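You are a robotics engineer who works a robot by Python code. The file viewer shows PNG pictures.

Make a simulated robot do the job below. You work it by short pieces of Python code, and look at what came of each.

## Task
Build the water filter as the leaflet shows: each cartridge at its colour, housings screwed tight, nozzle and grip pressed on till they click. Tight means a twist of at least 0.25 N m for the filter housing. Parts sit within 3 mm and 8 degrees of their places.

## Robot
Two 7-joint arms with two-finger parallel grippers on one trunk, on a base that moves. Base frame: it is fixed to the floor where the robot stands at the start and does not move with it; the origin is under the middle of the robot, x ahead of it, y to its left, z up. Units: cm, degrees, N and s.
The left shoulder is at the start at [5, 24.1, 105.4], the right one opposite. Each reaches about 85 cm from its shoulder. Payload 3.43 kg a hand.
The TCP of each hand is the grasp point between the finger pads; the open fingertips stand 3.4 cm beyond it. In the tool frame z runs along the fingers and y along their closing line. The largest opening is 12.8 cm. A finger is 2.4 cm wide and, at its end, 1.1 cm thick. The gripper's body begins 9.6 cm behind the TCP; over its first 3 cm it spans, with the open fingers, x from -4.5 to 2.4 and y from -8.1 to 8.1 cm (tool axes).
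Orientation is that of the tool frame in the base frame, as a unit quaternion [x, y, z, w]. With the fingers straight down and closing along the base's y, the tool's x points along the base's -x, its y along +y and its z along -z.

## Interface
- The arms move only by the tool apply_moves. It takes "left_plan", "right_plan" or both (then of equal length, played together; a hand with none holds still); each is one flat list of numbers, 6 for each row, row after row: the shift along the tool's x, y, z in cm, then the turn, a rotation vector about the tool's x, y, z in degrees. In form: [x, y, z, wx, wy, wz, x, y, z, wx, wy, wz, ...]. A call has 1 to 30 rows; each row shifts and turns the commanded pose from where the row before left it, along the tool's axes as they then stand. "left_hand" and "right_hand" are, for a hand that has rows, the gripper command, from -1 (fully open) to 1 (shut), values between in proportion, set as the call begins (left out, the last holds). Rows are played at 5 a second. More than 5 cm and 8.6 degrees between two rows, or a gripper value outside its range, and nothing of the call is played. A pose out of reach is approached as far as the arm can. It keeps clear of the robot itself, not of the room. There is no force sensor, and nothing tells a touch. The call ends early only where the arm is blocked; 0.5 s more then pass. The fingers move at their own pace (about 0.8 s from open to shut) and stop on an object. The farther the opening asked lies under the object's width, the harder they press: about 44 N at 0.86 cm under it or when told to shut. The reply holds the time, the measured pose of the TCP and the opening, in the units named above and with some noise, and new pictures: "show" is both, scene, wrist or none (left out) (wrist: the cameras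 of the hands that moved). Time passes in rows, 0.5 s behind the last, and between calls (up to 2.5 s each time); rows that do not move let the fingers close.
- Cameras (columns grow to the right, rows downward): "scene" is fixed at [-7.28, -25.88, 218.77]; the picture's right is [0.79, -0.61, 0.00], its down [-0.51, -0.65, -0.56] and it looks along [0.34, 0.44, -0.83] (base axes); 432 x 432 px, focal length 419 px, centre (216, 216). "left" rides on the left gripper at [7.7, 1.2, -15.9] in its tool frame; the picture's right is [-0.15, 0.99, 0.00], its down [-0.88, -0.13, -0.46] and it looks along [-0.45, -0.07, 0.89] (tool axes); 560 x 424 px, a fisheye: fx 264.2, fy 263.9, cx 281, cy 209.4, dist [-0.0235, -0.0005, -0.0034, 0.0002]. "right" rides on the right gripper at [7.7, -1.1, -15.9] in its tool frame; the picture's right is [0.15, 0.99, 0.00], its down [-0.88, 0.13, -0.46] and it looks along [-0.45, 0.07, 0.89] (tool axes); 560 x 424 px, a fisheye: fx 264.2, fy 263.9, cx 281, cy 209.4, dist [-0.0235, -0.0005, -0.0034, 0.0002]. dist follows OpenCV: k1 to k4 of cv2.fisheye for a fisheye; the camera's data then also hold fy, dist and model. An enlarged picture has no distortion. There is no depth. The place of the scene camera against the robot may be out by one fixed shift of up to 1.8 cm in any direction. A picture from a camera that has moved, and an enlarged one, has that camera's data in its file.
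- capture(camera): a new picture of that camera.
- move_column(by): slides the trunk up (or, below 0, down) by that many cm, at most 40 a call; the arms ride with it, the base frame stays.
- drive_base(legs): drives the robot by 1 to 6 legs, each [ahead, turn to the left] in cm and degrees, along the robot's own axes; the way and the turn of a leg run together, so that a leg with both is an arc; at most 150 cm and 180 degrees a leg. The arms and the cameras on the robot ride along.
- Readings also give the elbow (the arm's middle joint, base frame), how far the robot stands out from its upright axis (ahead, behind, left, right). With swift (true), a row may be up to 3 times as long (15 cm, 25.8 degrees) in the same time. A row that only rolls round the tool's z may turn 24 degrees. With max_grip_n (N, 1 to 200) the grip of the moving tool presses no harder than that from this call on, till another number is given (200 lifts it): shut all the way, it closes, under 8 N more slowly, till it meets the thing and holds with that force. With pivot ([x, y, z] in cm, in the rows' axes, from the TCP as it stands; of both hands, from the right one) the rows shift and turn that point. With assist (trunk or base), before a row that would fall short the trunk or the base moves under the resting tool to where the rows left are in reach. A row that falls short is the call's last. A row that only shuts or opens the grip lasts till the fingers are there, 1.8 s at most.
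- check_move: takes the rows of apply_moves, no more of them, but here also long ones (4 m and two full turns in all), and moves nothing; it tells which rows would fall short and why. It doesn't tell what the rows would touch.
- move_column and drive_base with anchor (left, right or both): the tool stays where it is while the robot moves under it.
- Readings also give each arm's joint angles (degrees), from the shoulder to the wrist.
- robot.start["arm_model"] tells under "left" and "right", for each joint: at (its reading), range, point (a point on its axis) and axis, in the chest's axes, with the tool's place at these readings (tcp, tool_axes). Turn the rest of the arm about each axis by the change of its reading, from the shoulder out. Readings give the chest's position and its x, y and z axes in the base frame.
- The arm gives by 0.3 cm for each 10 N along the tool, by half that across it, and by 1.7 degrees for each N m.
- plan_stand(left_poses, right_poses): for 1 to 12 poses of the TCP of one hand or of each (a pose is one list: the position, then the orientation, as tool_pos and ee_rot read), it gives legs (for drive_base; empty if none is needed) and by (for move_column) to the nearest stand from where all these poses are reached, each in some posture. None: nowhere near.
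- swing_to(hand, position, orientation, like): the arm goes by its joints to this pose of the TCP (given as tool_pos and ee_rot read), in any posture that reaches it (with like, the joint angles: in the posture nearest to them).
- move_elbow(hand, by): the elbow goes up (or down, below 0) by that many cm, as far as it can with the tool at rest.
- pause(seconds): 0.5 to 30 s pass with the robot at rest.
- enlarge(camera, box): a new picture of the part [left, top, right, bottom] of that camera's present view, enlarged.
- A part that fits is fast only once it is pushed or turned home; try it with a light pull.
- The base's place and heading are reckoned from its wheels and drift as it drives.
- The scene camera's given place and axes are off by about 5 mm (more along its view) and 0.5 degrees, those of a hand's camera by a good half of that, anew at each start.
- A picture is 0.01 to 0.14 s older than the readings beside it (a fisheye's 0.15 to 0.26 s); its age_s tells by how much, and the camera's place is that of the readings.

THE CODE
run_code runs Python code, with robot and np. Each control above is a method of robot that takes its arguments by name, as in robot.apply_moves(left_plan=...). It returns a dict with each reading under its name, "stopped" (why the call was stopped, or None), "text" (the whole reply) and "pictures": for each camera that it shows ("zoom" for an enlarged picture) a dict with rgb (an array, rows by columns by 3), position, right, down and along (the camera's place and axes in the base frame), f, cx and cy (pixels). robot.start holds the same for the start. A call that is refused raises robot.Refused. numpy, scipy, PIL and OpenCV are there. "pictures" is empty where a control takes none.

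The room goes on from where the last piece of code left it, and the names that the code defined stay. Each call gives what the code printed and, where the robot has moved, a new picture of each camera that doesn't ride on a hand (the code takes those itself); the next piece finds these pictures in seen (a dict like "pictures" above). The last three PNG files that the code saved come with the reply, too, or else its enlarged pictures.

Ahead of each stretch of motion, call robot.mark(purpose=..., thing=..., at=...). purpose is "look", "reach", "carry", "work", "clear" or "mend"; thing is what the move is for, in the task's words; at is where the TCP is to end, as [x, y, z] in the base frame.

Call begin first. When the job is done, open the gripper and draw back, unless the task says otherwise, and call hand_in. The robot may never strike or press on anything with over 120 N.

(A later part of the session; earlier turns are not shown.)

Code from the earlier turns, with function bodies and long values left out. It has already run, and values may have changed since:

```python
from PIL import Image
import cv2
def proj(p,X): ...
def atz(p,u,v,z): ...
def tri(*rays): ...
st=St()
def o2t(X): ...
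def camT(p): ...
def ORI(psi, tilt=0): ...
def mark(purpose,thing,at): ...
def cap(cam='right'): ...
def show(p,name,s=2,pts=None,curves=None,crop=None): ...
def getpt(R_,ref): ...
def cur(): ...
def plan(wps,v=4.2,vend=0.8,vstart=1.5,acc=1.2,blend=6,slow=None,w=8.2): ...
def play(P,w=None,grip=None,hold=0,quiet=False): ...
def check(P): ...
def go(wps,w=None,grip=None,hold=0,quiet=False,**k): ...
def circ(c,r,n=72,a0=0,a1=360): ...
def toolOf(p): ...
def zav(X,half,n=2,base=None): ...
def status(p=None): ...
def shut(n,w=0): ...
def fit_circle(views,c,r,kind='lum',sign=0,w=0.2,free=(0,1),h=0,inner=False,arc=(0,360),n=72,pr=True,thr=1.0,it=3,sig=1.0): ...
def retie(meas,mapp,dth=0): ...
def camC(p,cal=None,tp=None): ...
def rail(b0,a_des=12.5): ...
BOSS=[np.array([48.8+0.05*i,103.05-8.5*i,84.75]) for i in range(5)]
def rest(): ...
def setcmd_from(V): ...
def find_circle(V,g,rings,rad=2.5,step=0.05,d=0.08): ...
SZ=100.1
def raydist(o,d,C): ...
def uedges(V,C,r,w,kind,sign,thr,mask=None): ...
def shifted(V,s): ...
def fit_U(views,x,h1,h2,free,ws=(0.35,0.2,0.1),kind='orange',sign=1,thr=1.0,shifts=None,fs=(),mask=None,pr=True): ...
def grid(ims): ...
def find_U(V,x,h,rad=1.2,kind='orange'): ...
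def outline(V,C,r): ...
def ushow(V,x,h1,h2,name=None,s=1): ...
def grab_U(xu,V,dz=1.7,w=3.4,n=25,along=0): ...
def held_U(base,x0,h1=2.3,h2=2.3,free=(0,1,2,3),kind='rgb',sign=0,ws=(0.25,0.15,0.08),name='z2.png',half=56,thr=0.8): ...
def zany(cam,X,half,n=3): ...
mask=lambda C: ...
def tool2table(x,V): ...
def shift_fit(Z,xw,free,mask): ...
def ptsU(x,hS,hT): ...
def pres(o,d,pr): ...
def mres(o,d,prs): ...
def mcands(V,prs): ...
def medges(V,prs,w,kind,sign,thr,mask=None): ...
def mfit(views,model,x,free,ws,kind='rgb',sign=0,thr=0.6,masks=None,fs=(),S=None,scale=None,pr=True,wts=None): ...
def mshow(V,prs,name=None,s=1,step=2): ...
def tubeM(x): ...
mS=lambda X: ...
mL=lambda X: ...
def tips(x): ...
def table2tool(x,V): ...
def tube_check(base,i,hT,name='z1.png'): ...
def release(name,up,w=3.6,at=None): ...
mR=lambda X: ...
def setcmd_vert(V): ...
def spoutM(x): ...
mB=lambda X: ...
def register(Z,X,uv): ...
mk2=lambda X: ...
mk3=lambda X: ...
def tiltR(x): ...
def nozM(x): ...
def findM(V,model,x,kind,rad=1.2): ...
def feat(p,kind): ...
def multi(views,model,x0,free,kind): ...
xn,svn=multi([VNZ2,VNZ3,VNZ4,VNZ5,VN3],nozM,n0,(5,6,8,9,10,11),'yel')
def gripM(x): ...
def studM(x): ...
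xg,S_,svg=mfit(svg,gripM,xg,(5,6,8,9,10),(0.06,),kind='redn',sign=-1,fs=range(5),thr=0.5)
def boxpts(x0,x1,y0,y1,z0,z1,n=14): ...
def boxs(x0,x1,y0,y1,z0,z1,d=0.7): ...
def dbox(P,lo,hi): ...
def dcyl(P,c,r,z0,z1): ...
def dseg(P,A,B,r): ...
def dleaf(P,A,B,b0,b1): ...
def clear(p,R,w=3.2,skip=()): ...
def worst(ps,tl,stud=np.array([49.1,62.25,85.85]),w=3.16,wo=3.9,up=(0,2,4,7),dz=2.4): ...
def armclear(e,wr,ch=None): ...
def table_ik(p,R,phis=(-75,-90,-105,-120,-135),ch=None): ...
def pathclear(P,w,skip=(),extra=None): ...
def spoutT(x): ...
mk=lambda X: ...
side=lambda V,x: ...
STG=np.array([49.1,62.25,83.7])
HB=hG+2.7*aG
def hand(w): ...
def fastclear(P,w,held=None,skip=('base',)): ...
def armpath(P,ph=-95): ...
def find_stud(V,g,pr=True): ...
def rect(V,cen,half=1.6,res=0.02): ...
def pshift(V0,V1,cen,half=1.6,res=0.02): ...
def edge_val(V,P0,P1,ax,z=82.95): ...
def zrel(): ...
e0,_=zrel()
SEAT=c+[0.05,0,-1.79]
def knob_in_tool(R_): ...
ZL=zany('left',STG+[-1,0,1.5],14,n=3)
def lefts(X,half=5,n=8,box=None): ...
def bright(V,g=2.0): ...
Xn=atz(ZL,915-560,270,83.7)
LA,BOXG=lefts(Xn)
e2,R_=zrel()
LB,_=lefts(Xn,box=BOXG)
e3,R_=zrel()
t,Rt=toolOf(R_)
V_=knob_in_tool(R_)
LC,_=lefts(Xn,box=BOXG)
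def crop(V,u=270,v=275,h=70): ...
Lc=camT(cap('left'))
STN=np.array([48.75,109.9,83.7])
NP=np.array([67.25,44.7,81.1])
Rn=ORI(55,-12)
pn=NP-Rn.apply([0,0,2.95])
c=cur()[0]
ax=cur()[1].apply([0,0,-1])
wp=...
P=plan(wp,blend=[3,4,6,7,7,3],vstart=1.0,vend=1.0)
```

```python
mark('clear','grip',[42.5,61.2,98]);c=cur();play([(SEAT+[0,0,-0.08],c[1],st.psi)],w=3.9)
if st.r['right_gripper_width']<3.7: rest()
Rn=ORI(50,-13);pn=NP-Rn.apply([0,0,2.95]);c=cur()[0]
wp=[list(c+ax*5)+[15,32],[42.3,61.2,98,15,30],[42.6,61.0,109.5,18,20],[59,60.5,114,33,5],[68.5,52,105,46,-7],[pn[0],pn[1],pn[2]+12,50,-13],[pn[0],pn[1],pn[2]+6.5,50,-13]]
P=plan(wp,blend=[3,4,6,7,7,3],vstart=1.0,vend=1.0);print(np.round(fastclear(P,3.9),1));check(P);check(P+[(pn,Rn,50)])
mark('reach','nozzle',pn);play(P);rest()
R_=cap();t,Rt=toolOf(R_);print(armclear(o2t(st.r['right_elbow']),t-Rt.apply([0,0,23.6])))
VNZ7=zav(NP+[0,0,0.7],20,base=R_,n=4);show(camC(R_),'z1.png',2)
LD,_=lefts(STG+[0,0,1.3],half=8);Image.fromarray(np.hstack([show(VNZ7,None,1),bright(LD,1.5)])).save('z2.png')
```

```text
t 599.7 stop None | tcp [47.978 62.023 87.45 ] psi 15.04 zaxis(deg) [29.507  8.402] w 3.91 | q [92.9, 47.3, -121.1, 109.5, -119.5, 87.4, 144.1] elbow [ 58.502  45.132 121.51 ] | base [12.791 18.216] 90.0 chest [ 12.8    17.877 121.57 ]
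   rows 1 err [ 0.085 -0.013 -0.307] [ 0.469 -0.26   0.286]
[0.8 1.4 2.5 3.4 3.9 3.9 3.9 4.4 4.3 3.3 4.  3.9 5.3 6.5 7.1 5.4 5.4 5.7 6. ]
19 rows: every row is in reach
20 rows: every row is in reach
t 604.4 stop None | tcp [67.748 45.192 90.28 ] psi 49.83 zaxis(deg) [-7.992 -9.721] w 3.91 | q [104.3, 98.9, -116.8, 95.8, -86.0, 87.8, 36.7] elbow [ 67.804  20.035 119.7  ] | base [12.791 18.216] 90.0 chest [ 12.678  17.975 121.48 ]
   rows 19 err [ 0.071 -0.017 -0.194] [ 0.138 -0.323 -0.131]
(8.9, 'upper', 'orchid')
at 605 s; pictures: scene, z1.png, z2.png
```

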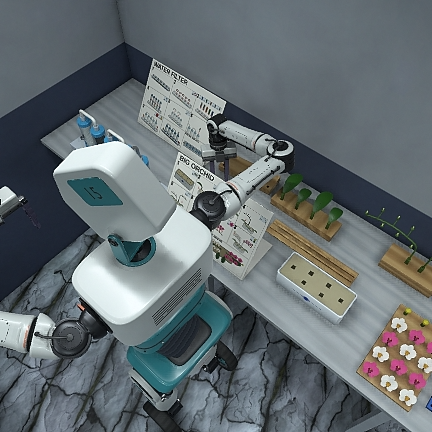

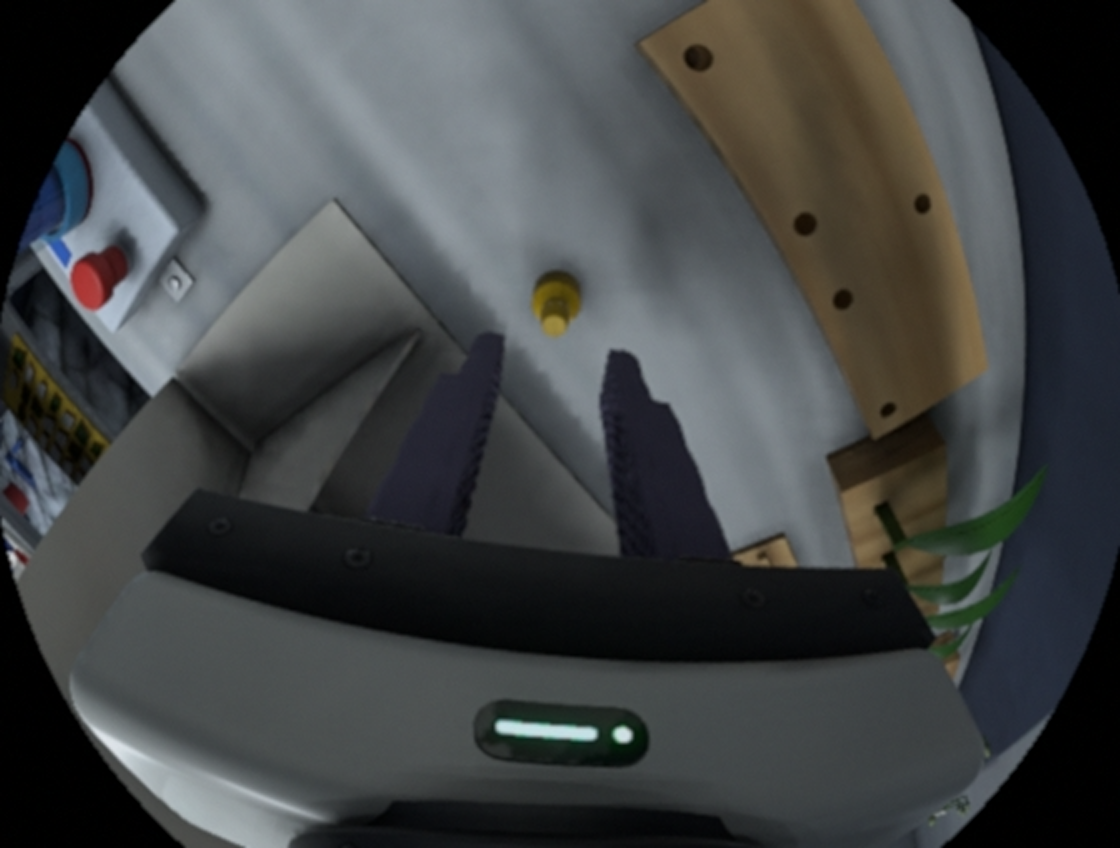

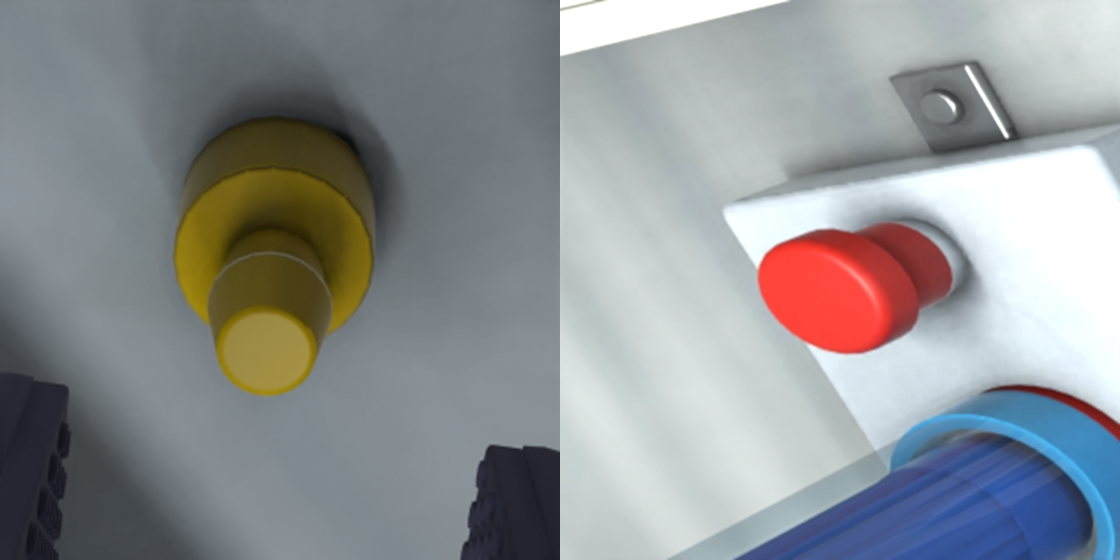

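```python
VGs=zav(STG+[0,0,1],16,base=R_,n=5)
g0=xg.copy();g0[:3]=STG;y=findM(VGs,gripM,g0,'redn');y,_,_=mfit([VGs],gripM,y,(0,1),(0.2,0.1),kind='redn',sign=-1,thr=0.5)
tw=VGs['position']-y[:3];az=np.degrees(np.arctan2(tw[1],tw[0]))
cb=fit_circle([VGs],np.r_[y[:2],83.1],1.096,kind='lum',sign=0,w=0.25,arc=(az-60,az+60),free=(2,),thr=0.3)
n0=xn.copy();n0[7:10]=[0.55,2.35,0.70]
y0=findM(VNZ7,nozM,n0,'yel');y0,_,_=mfit([VNZ7],nozM,y0,(0,1),(0.2,0.1),kind='yel',sign=-1,thr=0.5)
vv=[shifted(VNZ7,n0[:3]-y0[:3])]+svn
xn2,S_,svn2=mfit(vv,nozM,n0,(5,6,9,10,11),(0.1,0.06),kind='yel',sign=-1,fs=range(6),thr=0.5)
y0[3:]=xn2[3:];y0,_,_=mfit([VNZ7],nozM,y0,(0,1),(0.1,0.06),kind='yel',sign=-1,thr=0.5);y1,_,_=mfit([VNZ7],nozM,y0,(0,1,2),(0.06,),kind='yel',sign=-1,thr=0.5);status(R_)
Image.fromarray(np.hstack([show(VGs,None,1,curves=[mcands(VGs,gripM(y))[::3],circ(cb[:3],1.096,30,az-70,az+70)]),mshow(VNZ7,nozM(y0),step=1)])).save('z1.png')
```

```text
fit [49.212 62.468 83.7    0.     0.     1.18   1.622  0.02   1.572  2.68   0.15 ] n [146] mad 0.0058 in 0.98 []
circle [49.212 62.468 83.17   1.096  0.   ] n 72 mad 0.0141 in 0.79
fit [67.3   44.889 80.1    0.     0.     1.178  1.398  0.55   2.35   0.7    0.545  3.586] n [102] mad 0.0067 in 0.87 []
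fit [67.1   44.8   80.1    0.     0.     1.179  1.389  0.55   2.35   0.716  0.543  3.584] n [103, 101, 95, 107, 103, 94] mad 0.0045 in 0.93 [ 0.001 -0.002  0.001 -0.001  0.002  0.001 -0.    -0.002  0.002 -0.001 -0.001 -0.   ]
fit [67.298 44.887 80.1    0.     0.     1.179  1.389  0.55   2.35   0.716  0.543  3.584] n [103] mad 0.0062 in 0.93 []
fit [67.288 44.874 80.069  0.     0.     1.179  1.389  0.55   2.35   0.716  0.543  3.584] n [103] mad 0.0046 in 0.93 []
camtool [67.794 45.326 90.294] -cmd [ 0.117  0.118 -0.18 ] [ 0.163 -0.392 -0.187]  read-cmd [ 0.062 -0.015 -0.184] [ 0.245 -0.286 -0.142]
at 605 s; pictures: z1.png
```

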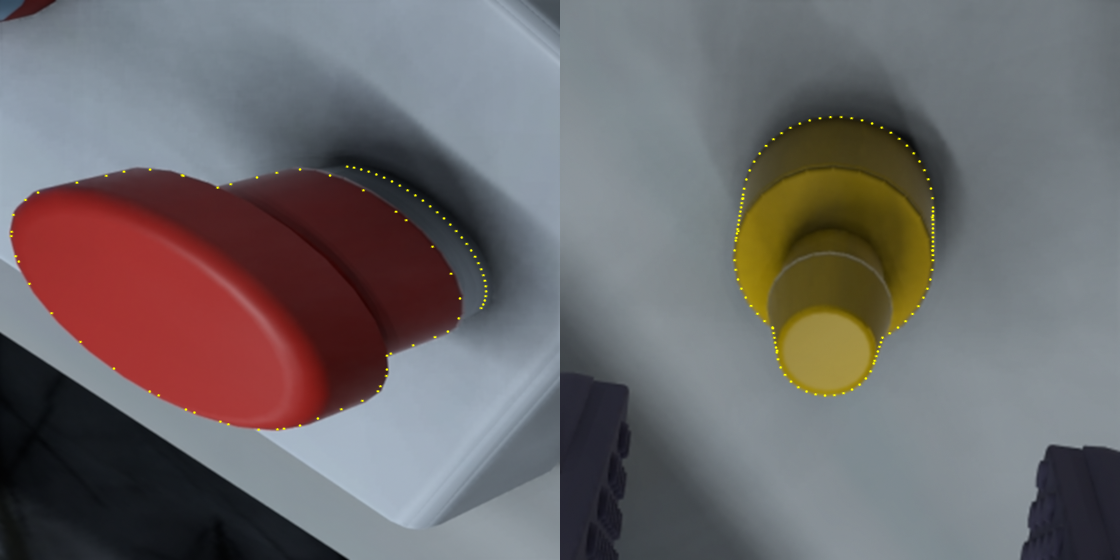

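```python
t,Rt=VNZ7['tp'];c=cur()[0];tg=c+(np.array([67.295,44.88,81.12])-Rt.apply([0,0,2.95])-t);print(tg)
go([[tg[0],tg[1],tg[2]+3.5],list(tg)],v=2.6,vend=0.5,blend=2,quiet=True);shut(60);rest()
R_=cap();status(R_);t,Rt=toolOf(R_);VNZ8=zav(t+Rt.apply([0,0,2.3]),30,base=R_,n=4)
n0=y0.copy();n0[:3]=t+Rt.apply([0,0,2.95])-[0,0,1.03]
yn,_,_=mfit([VNZ8],nozM,n0,(0,1),(0.25,0.1),kind='yel',sign=-1,thr=0.5,masks=[lambda X:np.abs(Rt.inv().apply(X-t)[:,1])<0.95])
yn2,_,_=mfit([VNZ8],nozM,yn,(0,1,2),(0.06,),kind='yel',sign=-1,thr=0.5,masks=[lambda X:np.abs(Rt.inv().apply(X-t)[:,1])<0.95])
print('bottom in tool',Rt.inv().apply(yn[:3]-t),Rt.inv().apply(yn2[:3]-t));mshow(VNZ8,nozM(yn2),'z1.png',2,step=1)
```

```text
[67.587 45.261 84.179]
t 606.6 stop None | tcp [67.716 45.331 84.1  ] psi 49.82 zaxis(deg) [-7.955 -9.827] w 2.27 | q [97.5, 93.7, -123.6, 91.2, -83.2, 74.2, 34.9] elbow [ 67.832  22.606 120.16 ] | base [12.791 18.216] 90.0 chest [ 12.678  17.975 121.47 ]
   rows 1 err [ 0.13   0.07  -0.079] [ 0.03 -0.36 -0.12]
camtool [67.653 45.305 84.087] -cmd [ 0.067  0.044 -0.092] [ 0.064 -0.322 -0.138]  read-cmd [ 0.118  0.063 -0.079] [ 0.03 -0.36 -0.12]
fit [67.218 44.774 80.18   0.     0.     1.179  1.389  0.55   2.35   0.716  0.543  3.584] n [60] mad 0.0076 in 0.97 []
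fit [67.181 44.724 80.085  0.     0.     1.179  1.389  0.55   2.35   0.716  0.543  3.584] n [60] mad 0.0031 in 1.0 []
bottom in tool [ 0.192 -0.005  3.963] [ 0.152 -0.001  4.069]
at 607 s; pictures: scene, z1.png
```

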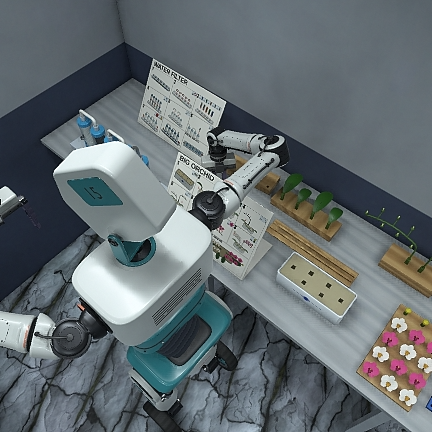

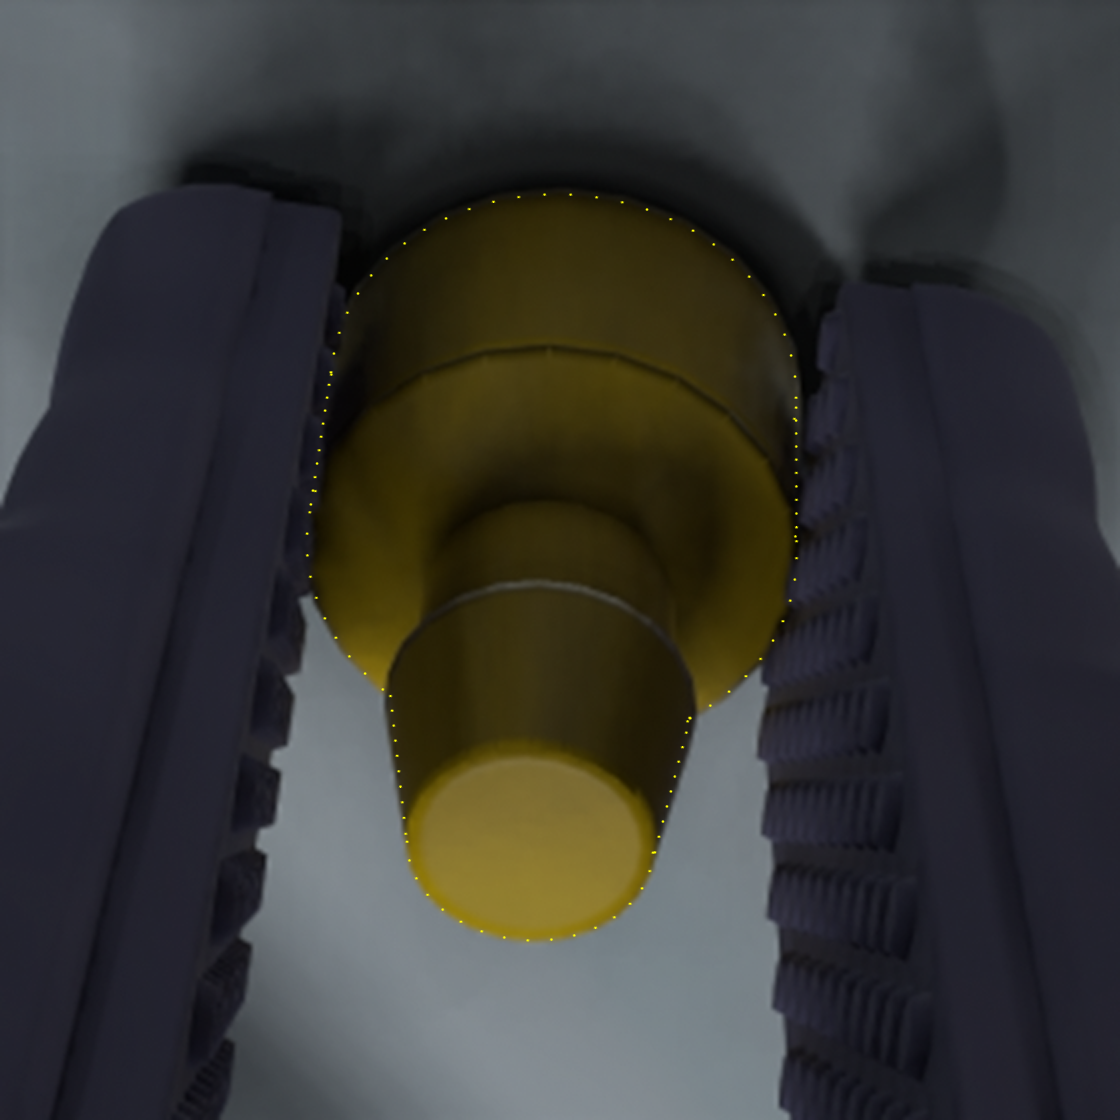

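```python
HN=Rt.inv().apply(yn2[:3]-t);aN=Rt.inv().apply([0,0,1.]);print(HN,aN)
c=cur()[0];mark('carry','nozzle',STN-Rn.apply(HN))
P=plan([[c[0],c[1],c[2]+6],[67,54,96],[62.5,61.5,98]],blend=[3,4],vstart=1.0,vend=1.8);print(np.round(fastclear(P,2.3),1));check(P)
print(np.round(fastclear([(np.array([62.5,b,98]),Rn,0) for b in np.arange(61,108,5)],2.3),1))
play(P);rail(62);rest()
R_=cap();show(camC(R_),'z1.png',2,pts=[STN,STN+[0,0,1.2]]+[np.r_[b_[:2],SZ] for b_ in BOSS])
```

```text
[ 0.152 -0.001  4.069] [-0.221  0.004 -0.975]
[4.1 5.8 5.7 5.1 4.7 5.2 5.2 5.8]
8 rows: every row is in reach
[5.5 7.9 7.9 7.8 8.3 9.4 8.8 8.8 7.9 7.5]
t 609.2 stop None | tcp [62.551 61.456 98.04 ] psi 49.82 zaxis(deg) [-7.955 -9.827] w 2.27 | q [103.7, 68.5, -111.0, 72.6, -74.3, 93.3, 42.4] elbow [ 64.94   35.443 123.86 ] | base [12.791 18.216] 90.0 chest [ 12.854  18.08  121.5  ]
   rows 8 err [ 0.051 -0.044  0.04 ] [ 0.03 -0.36 -0.12]
drive 43.9 0
t 611.7 stop None | tcp [ 62.509 105.639  97.76 ] psi 49.82 zaxis(deg) [-7.955 -9.827] w 2.27 | q [103.7, 68.5, -111.0, 72.5, -74.3, 93.3, 42.3] elbow [ 65.094  79.585 123.96 ] | base [12.773 61.699] 89.6 chest [ 12.824  62.128 121.54 ]
at 612 s; pictures: scene, z1.png
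```

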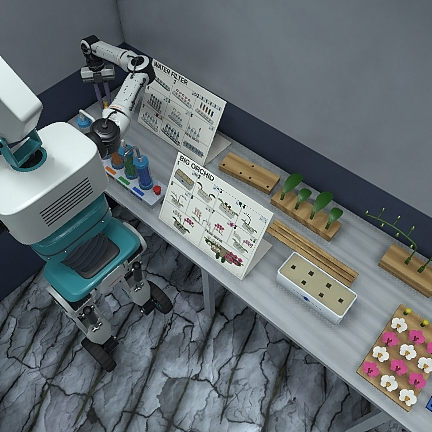

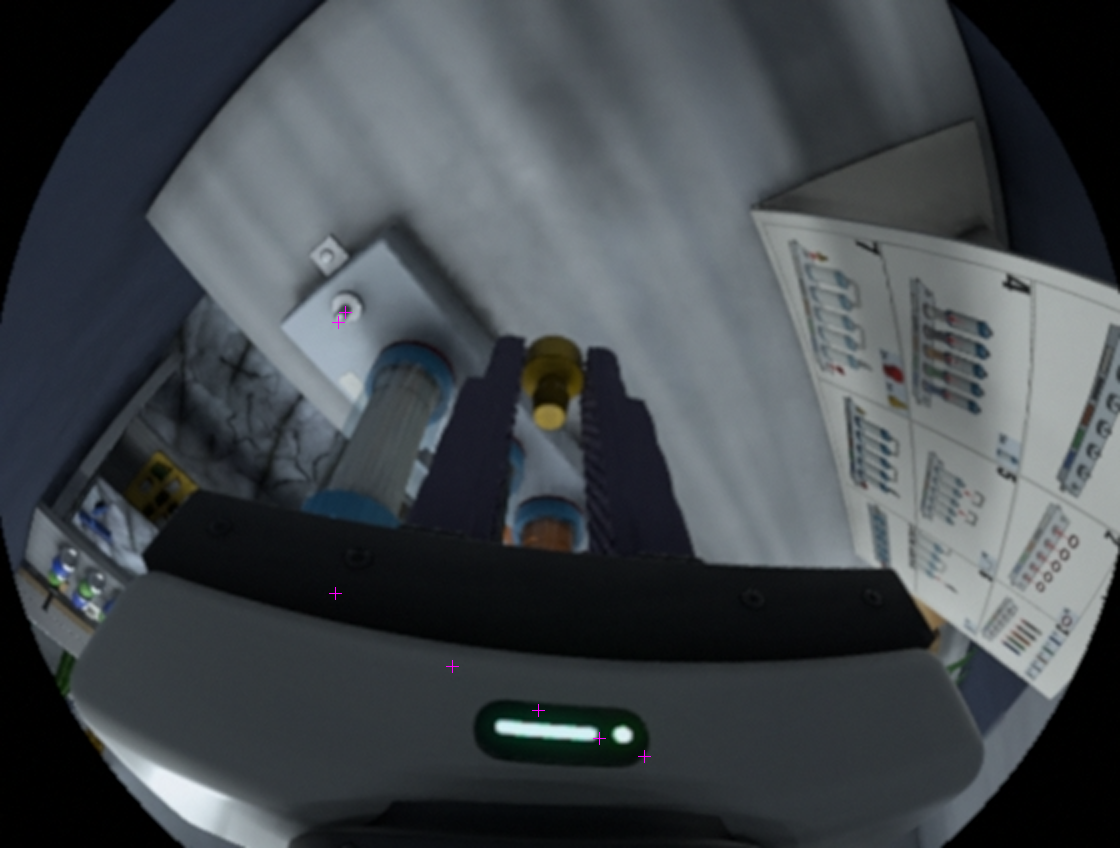

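```python
VS7=zav(STN+[0,0,0.5],14,base=R_,n=5)
cc=find_circle(VS7,STN,[(0,1.06,(0,340))],rad=1.0,step=0.03,d=0.04);tw=VS7['position']-cc;az=np.degrees(np.arctan2(tw[1],tw[0]))
c1=fit_circle([VS7],cc,1.07,kind='lum',sign=0,w=0.1,arc=(az+80,az+280),free=(0,1))
setcmd_from(VS7);p,R=st.cmd;psi,tl=getpt(R,st.psi);print(psi,tl);st.psi=psi;st.cmd=(p,ORI(psi,-13))
show(VS7,'z2.png',1,curves=[circ(c1[:3],1.07,40)])
retie(c1[:3],STN);VS7=camC(VS7);RW8=camC(R_);print('table end',atz(RW8,73,108,80.1),atz(RW8,160,2,80.1))
Rn=ORI(st.psi,-13);hov=STN+[0,0,3.6]-Rn.apply(HN)
P=plan([[54,110.8,95],[hov[0]+0.3,hov[1]+0.1,hov[2]+2],list(hov)],blend=[4,1.5],vend=0.8);print(np.round(fastclear(P,2.3),1),pathclear(P,2.3));check(P)
```

```text
circle [ 49.031 110.099  83.7     1.07    0.   ] n 70 mad 0.0177 in 0.73
49.949829734063485 -12.683678294875298
table end [ 36.918 126.769  80.1  ] [ 58.59  127.085  80.1  ]
[6.7 5.4 3.5 2.9 2.  1.9] [(1.8, 'fing', 'hous', 5), (1.9, 'fing', 'hous', 4), (2.8, 'fing', 'hous', 3), (2.9, 'cam', 'wall', 3), (3.0, 'cam', 'wall', 4)]
6 rows: every row is in reach
at 612 s; pictures: scene, z2.png
```

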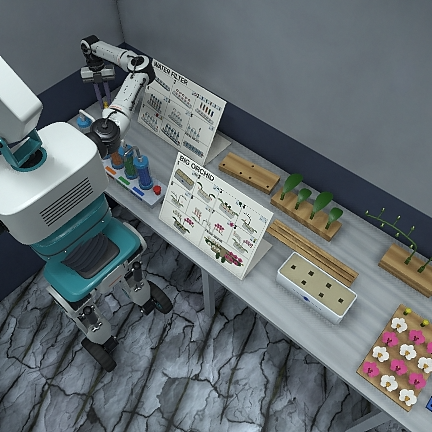

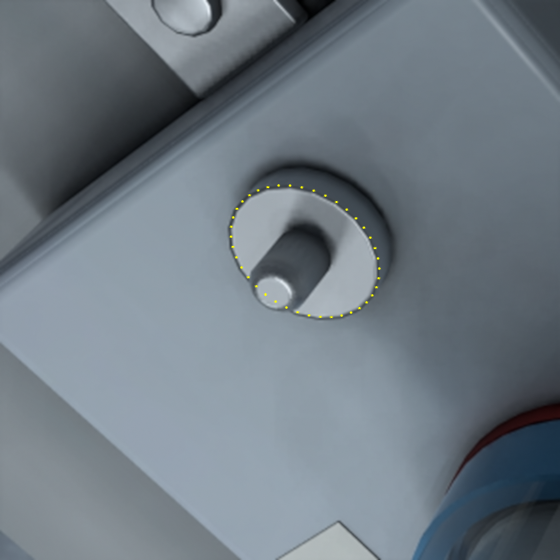

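```python
play(P);rest()
R_=cap();status(R_);t,Rt=toolOf(R_);VA_=zav(t+Rt.apply([0.7,0,5]),30,base=R_,n=6);VSt=zav(STN+[0,0,0.5],16,base=R_,n=6)
ZL,BOXN=lefts(STN+[0,0,2.2],half=11)
Image.fromarray(np.hstack([bright(VA_,1.4),show(VSt,None,1,pts=[STN,STN+[0,0,1.19]]),bright(ZL,1.6)])).save('z1.png')
```

```text
t 613.8 stop None | tcp [ 49.124 110.397  91.16 ] psi 49.77 zaxis(deg) [-7.991 -9.708] w 2.27 | q [93.2, 53.5, -109.2, 74.9, -72.6, 81.3, 57.8] elbow [ 60.644  86.534 121.81 ] | base [12.5   61.488] 89.6 chest [ 12.575  61.697 121.56 ]
   rows 6 err [-0.12  -0.089 -0.139] [ 0.142 -0.335 -0.14 ]
camtool [ 49.166 110.327  91.102] -cmd [-0.078 -0.159 -0.197] [ 0.14  -0.35  -0.092]  read-cmd [-0.122 -0.099 -0.139] [ 0.129 -0.339 -0.237]
at 614 s; pictures: scene, z1.png
```

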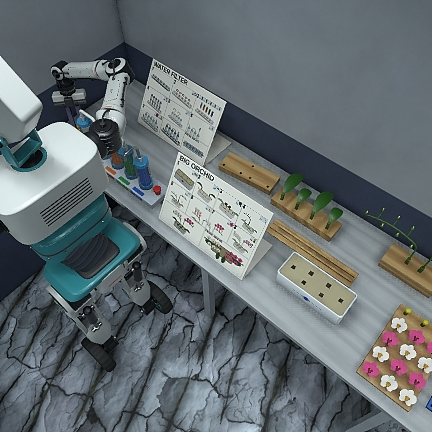

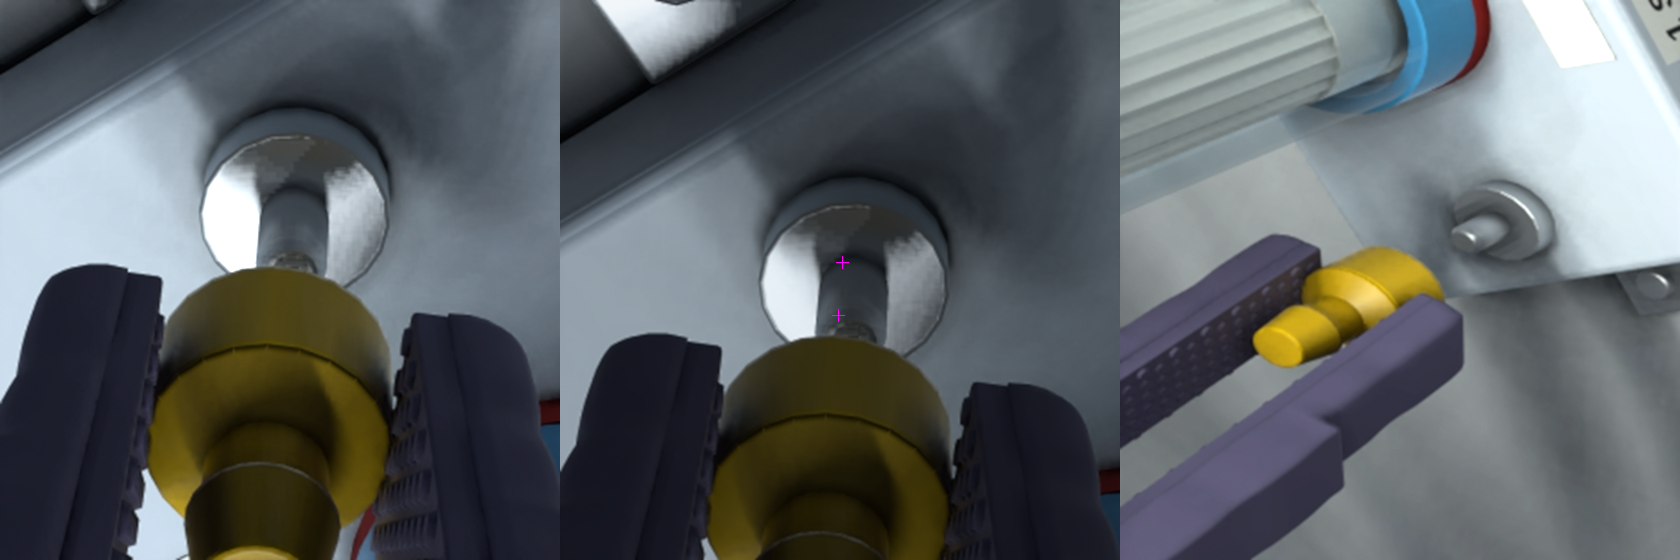

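```python
VN9=zav(t+Rt.apply([0,0,2.6]),32,base=R_,n=5)
def noz_pose(V):
    t,Rt=V['tp'];n0=yn2.copy();n0[:3]=t+Rt.apply(HN);ax=Rt.apply(aN);n0[3:5]=np.degrees([-ax[1],ax[0]]);return n0
n0=noz_pose(VN9);mN=lambda X:np.abs(Rt.inv().apply(X-t)[:,1])<0.95
yn3,_,_=mfit([VN9],nozM,n0,(0,1),(0.15,0.06),kind='yel',sign=-1,thr=0.5,masks=[mN]);print('moved in hand',yn3[:3]-n0[:3],n0[3:5])
tw=VSt['position']-STN;az=np.degrees(np.arctan2(tw[1],tw[0]));g=atz(VSt,293,284,83.7)
c1=fit_circle([VSt],g,1.047,kind='lum',sign=-1,w=0.08,arc=(az-125,az+125),n=100,free=(0,1));c1z=fit_circle([VSt],c1[:3],1.047,kind='lum',sign=-1,w=0.05,arc=(az-125,az+125),n=100,free=(0,1,2))
# left view: register on the nozzle, then find the collar
yl=findM(ZL,nozM,yn3,'yel',rad=2.0);ZLr=shifted(ZL,yn3[:3]-yl[:3])
mLn=lambda X:(proj(ZLr,X)[:,1]<-0.62*(proj(ZLr,X)[:,0]-300)+288)|(X[:,2]>yn3[2]+2.6)
_,_,(ZLr,)=mfit([ZLr],nozM,yn3,(),(0.25,0.12,0.08),kind='yel',sign=-1,thr=0.5,fs=(0,),masks=[mLn])
def studM(x): return [('rev',x[:3],np.eye(3),[(-0.55,1.096),(0,1.096),(0,0.39),(1.03,0.39),(1.19,0.25)])]
top=fit_circle([ZLr],atz(ZLr,345,238,84.89),0.27,kind='lum',sign=-1,w=0.1,free=(0,1))
X,err=tri((VSt['position'],(lambda d:d/np.linalg.norm(d))(c1[:3]-VSt['position'])),(ZLr['position']-[0,0,1.19],(lambda d:d/np.linalg.norm(d))(top[:3]-ZLr['position'])));print('tri',X,err)
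for Y in(c1[:3],c1z[:3],X): print(Y-yn3[:3])
Image.fromarray(np.hstack([cv2.resize(show(VSt,None,2,curves=[circ(c1[:3],1.047,50),mcands(VSt,nozM(yn3))]),(840,840)),cv2.resize(show(ZLr|{'rgb':bright(ZLr,1.6)},None,2,curves=[mcands(ZLr,nozM(yn3))[::2],mcands(ZLr,studM(X))[::2],circ(top[:3],0.27,12),circ(X,1.047,30)]),(840,840))])).save('z1.png')
```

```text
fit [ 48.697 109.75   87.099   0.076  -0.028   1.179   1.389   0.55    2.35    0.716   0.543   3.584] n [60] mad 0.0054 in 0.97 []
moved in hand [ 0.002 -0.001  0.   ] [ 0.076 -0.028]
circle [ 48.681 109.548  83.7     1.047   0.   ] n 88 mad 0.0045 in 1.0
circle [ 48.658 109.517  83.626   1.047   0.   ] n 88 mad 0.0043 in 1.0
fit [ 48.697 109.75   87.099   0.076  -0.028   1.179   1.389   0.55    2.35    0.716   0.543   3.584] n [77] mad 0.0238 in 0.69 [ 0.031 -0.025]
circle [ 48.45  109.395  84.89    0.27    0.   ] n 52 mad 0.0206 in 0.56
tri [ 48.626 109.454  83.52 ] [0.01, 0.01]
[-0.016 -0.202 -3.399]
[-0.039 -0.233 -3.473]
[-0.071 -0.296 -3.579]
at 614 s; pictures: z1.png
```

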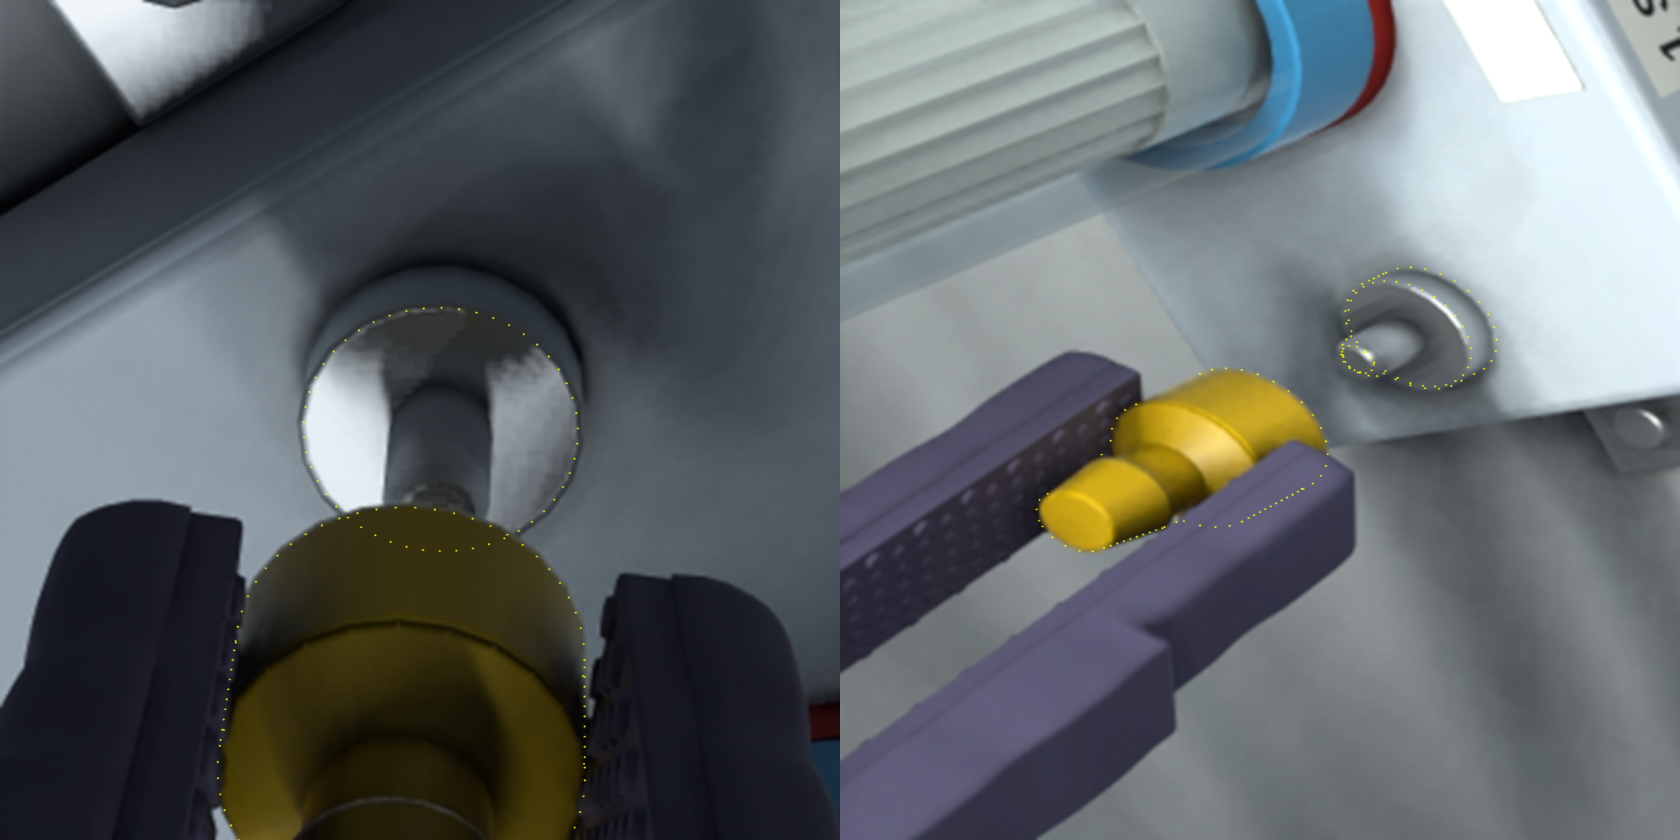

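```python
e0,_=zrel();print('free err',e0)
c=cur()[0];SEAT=c+[-0.045,-0.25,-3.5];mark('work','nozzle',SEAT)
go([[SEAT[0],SEAT[1],c[2]-1.2],list(SEAT+[0,0,-0.2])],v=1.0,vend=0.35,vstart=0.7,acc=0.3,blend=0.5,slow=1.4);rest()
e1,R_=zrel();t,Rt=toolOf(R_);print('deflection',e1-e0,'bottom',t+Rt.apply(HN))
def noz_in_tool(R_):
    t,Rt=toolOf(R_);V=zav(t+Rt.apply([0,0,3.0]),32,base=R_,n=3);n0=noz_pose(V)
    y,_,_=mfit([V],nozM,n0,(0,1),(0.25,0.08),kind='yel',sign=-1,thr=0.5,masks=[lambda X:np.abs(Rt.inv().apply(X-t)[:,1])<0.95],pr=False);print('moved in hand',y[:3]-n0[:3]);return V
V_=noz_in_tool(R_);NA,_=lefts(None,box=BOXN)
Image.fromarray(np.hstack([bright(V_,1.5),bright(NA,1.6)])).save('z1.png')
```

```text
free err [-0.1   -0.129 -0.168]
t 616.1 stop None | tcp [ 48.977 110.091  88.03 ] psi 49.95 zaxis(deg) [-8.192 -9.793] w 2.27 | q [90.2, 52.4, -111.1, 73.4, -72.1, 76.9, 56.3] elbow [ 60.159  86.801 120.86 ] | base [12.5   61.488] 89.6 chest [ 12.399  61.684 121.66 ]
   rows 8 err [-0.222 -0.145  0.431] [ 0.076 -0.103  0.003]
deflection [-0.02   0.066  0.589] bottom [ 48.695 109.668  84.019]
moved in hand [ 0.    -0.002  0.   ]
at 617 s; pictures: scene, z1.png
```

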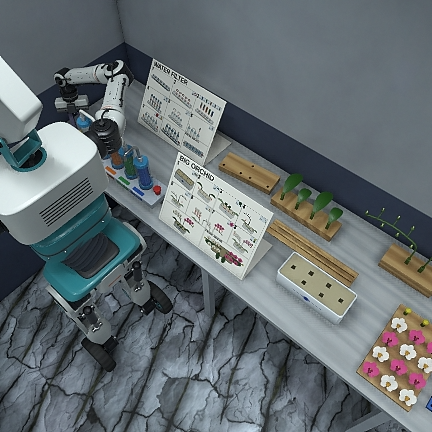

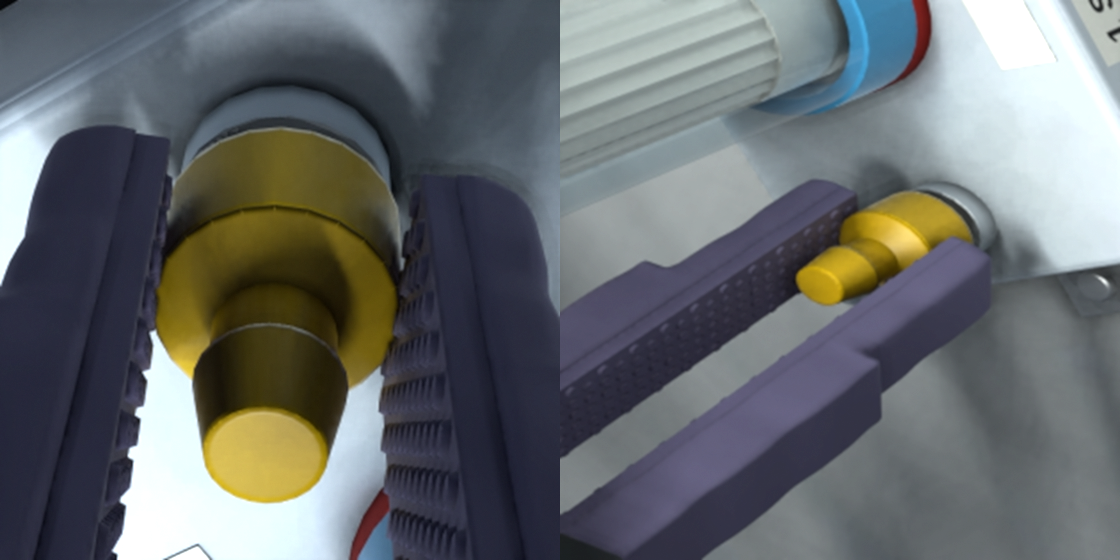

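```python
go([list(SEAT+[-0.08,-0.09,-1.1])],v=0.4,vend=0.3,vstart=0.3,acc=0.2);rest()
e2,R_=zrel();t,Rt=toolOf(R_);print('deflection',e2-e0,'bottom',t+Rt.apply(HN));V_=noz_in_tool(R_);NB,_=lefts(None,box=BOXN)
Image.fromarray(np.hstack([bright(V_,1.5),bright(NB,1.6)])).save('z1.png');VNB=V_
```

```text
t 617.3 stop None | tcp [ 49.159 110.175  87.61 ] psi 49.84 zaxis(deg) [-8.099 -9.756] w 2.27 | q [89.5, 52.2, -111.1, 73.0, -72.3, 76.4, 56.3] elbow [ 59.748  86.695 120.76 ] | base [12.5   61.488] 89.6 chest [ 12.251  61.613 121.69 ]
   rows 3 err [0.039 0.028 0.911] [ 0.1   -0.215 -0.088]
deflection [0.076 0.175 1.115] bottom [ 48.55  109.631  83.681]
moved in hand [ 0.001 -0.002  0.   ]
at 618 s; pictures: scene, z1.png
```

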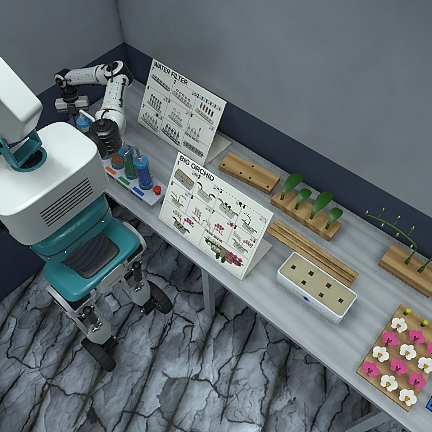

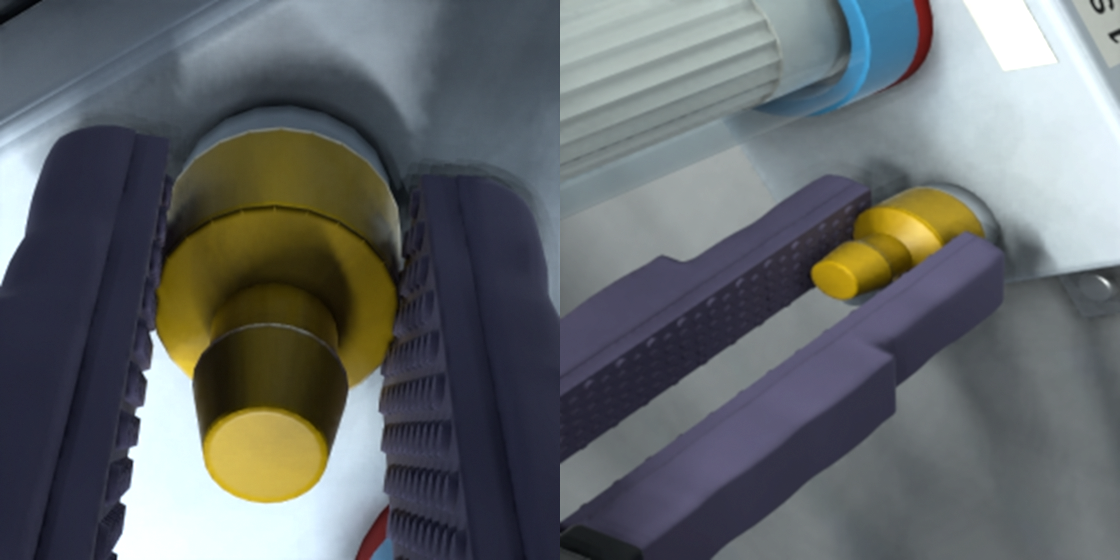

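```python
go([list(SEAT+[0.03,0.08,0.38])],v=0.6,vend=0.3,vstart=0.5,acc=0.2);rest()
e3,R_=zrel();t,Rt=toolOf(R_);print('deflection',e3-e0,'bottom',t+Rt.apply(HN));V_=noz_in_tool(R_);NC,_=lefts(None,box=BOXN)
Image.fromarray(np.hstack([bright(VNB,1.5),bright(V_,1.5),bright(NC,1.6)])).save('z1.png')
```

```text
t 618.8 stop None | tcp [ 49.129 110.13   87.74 ] psi 49.93 zaxis(deg) [-8.154 -9.899] w 2.27 | q [89.9, 52.5, -111.0, 73.6, -72.4, 76.7, 56.6] elbow [ 59.935  86.808 120.97 ] | base [12.49 61.49] 89.6 chest [ 12.519  61.863 121.53 ]
   rows 3 err [-0.101 -0.186 -0.439] [-0.032 -0.14   0.014]
deflection [-0.117  0.018 -0.222] bottom [ 48.404 109.685  83.82 ]
moved in hand [ 0.001 -0.     0.   ]
at 619 s; pictures: scene, z1.png
```

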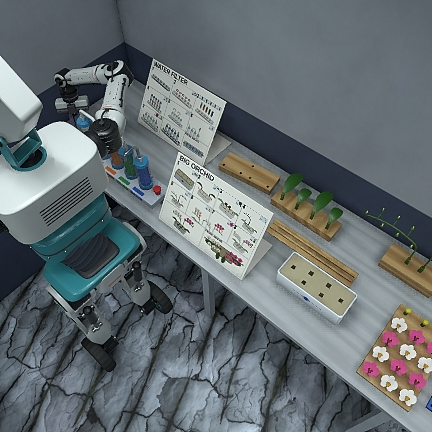

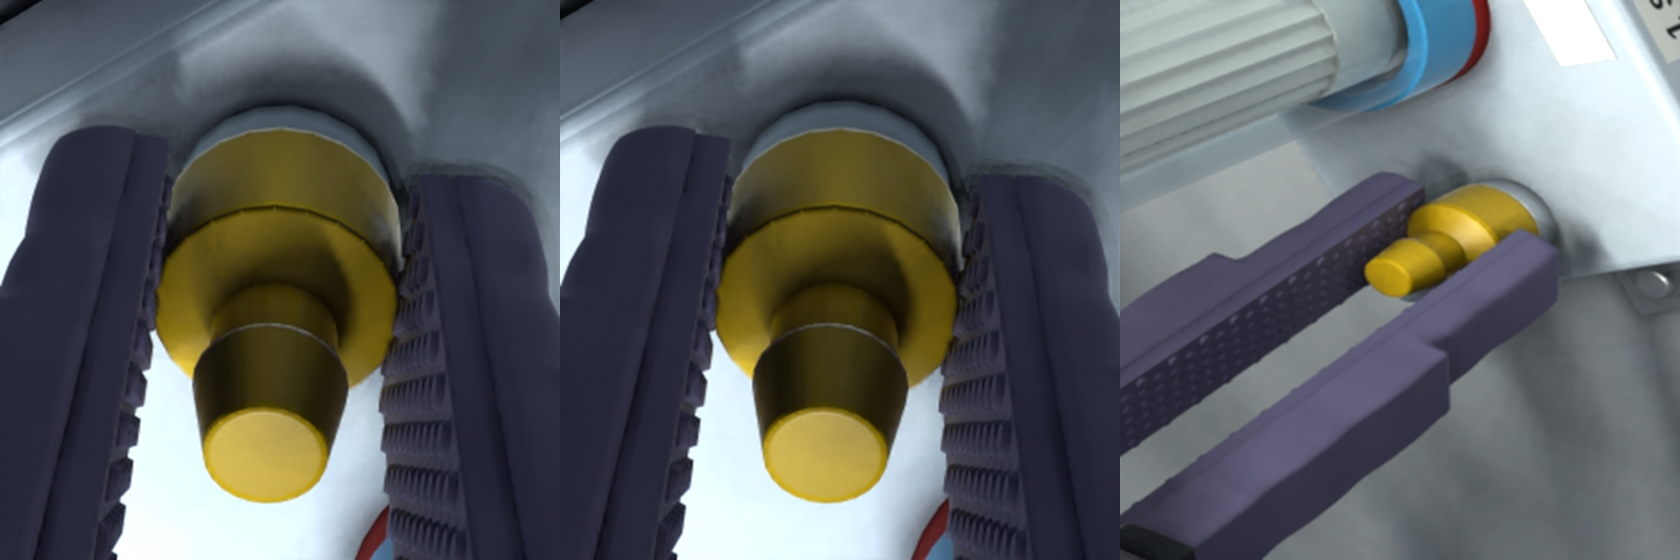

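```python
go([list(SEAT+[0.0,0.03,-0.2])],v=0.6,vend=0.5,vstart=0.6,acc=0.2,quiet=True)
c=cur();mark('clear','nozzle',[60,108,108]);play([(c[0]+[0,0,0.15],c[1],st.psi)],w=3.4)
if st.r['right_gripper_width']<3.2: rest()
c=cur()[0];ax=cur()[1].apply([0,0,-1])
P=plan([list(c+[0.4,0.4,5.5]),[56,110,99,55,-10],[62,103,110,75,0]],blend=[2,5],vstart=1.2,vend=1.5);print(np.round(fastclear(P,3.4),1),pathclear(P,3.4));check(P);print(np.round([np.r_[p[0],p[2]] for p in P],1))
```

```text
t 620.6 stop None | tcp [ 49.279 110.067  87.73 ] psi 49.94 zaxis(deg) [-8.018 -9.616] w 3.37 | q [89.8, 52.6, -110.9, 73.6, -72.8, 76.5, 56.6] elbow [ 60.469  87.154 121.01 ] | base [12.5   61.488] 89.6 chest [ 12.533  61.645 121.65 ]
   rows 1 err [ 0.079 -0.199 -0.019] [ 0.257 -0.282  0.005]
[1.6 1.8 2.9 3.6 4.6 5.2 7.4 8.7 9.8] [(1.5, 'fing', 'hous', 0), (1.7, 'fing', 'hous', 1), (2.1, 'box', 'hous', 0), (2.8, 'fing', 'hous', 2), (3.0, 'cam', 'wall', 1)]
9 rows: every row is in reach
[[ 49.3 110.4  89.4  49.9]
 [ 49.6 110.6  92.   50. ]
 [ 51.5 110.5  95.   51.4]
 [ 54.3 110.   97.6  54. ]
 [ 56.6 108.9 100.5  57.9]
 [ 58.4 107.2 103.4  63.1]
 [ 60.  105.3 106.3  68.3]
 [ 61.2 103.9 108.6  72.4]
 [ 62.  103.  110.   75. ]]
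at 621 s; pictures: scene
```

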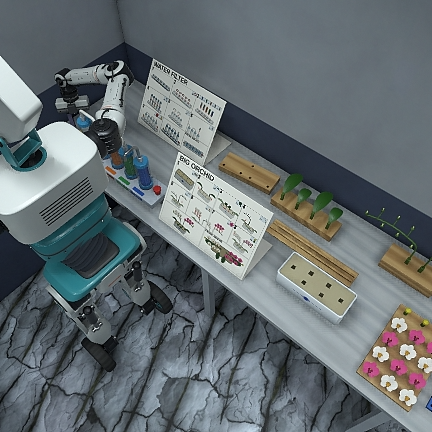

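```python
P=plan([list(c+[0.4,0.4,5.5]),[56,110,99,55,-10],[60,105.5,106,68,-4]],blend=[2,4],vstart=1.2,vend=2.5);print(np.round(fastclear(P,3.4),1));play(P,quiet=True)
P=plan([[62,99,116,85,0]],vstart=2.5,vend=1.2);print(np.round(fastclear(P,12.8),1));check(P);play(P,w=12.8);rest()
R_=cap();show(camC(R_),'z1.png',2)
ZS=zany('scene',[49,84,92],58,n=2);show(ZS,'z2.png',2)
ZL=zany('left',[49,98,92],62,n=2);show(ZL,'z3.png',2)
```

```text
[1.6 1.8 3.  3.7 4.7 5.4 7.2]
[3.8 5.1 7.1 8.8 9.9]
5 rows: every row is in reach
t 624.0 stop None | tcp [ 61.82  98.84 115.98] psi 84.91 zaxis(deg) [ 0.228 -0.116] w 12.8 | q [137.0, 79.1, -110.4, 93.3, -79.8, 115.4, 19.8] elbow [ 66.807  72.303 126.55 ] | base [12.49 61.49] 89.6 chest [ 12.452  61.744 121.27 ]
   rows 5 err [-0.18 -0.16 -0.02] [-0.116 -0.228 -0.086]
at 625 s; pictures: scene, z1.png, z2.png, z3.png
```

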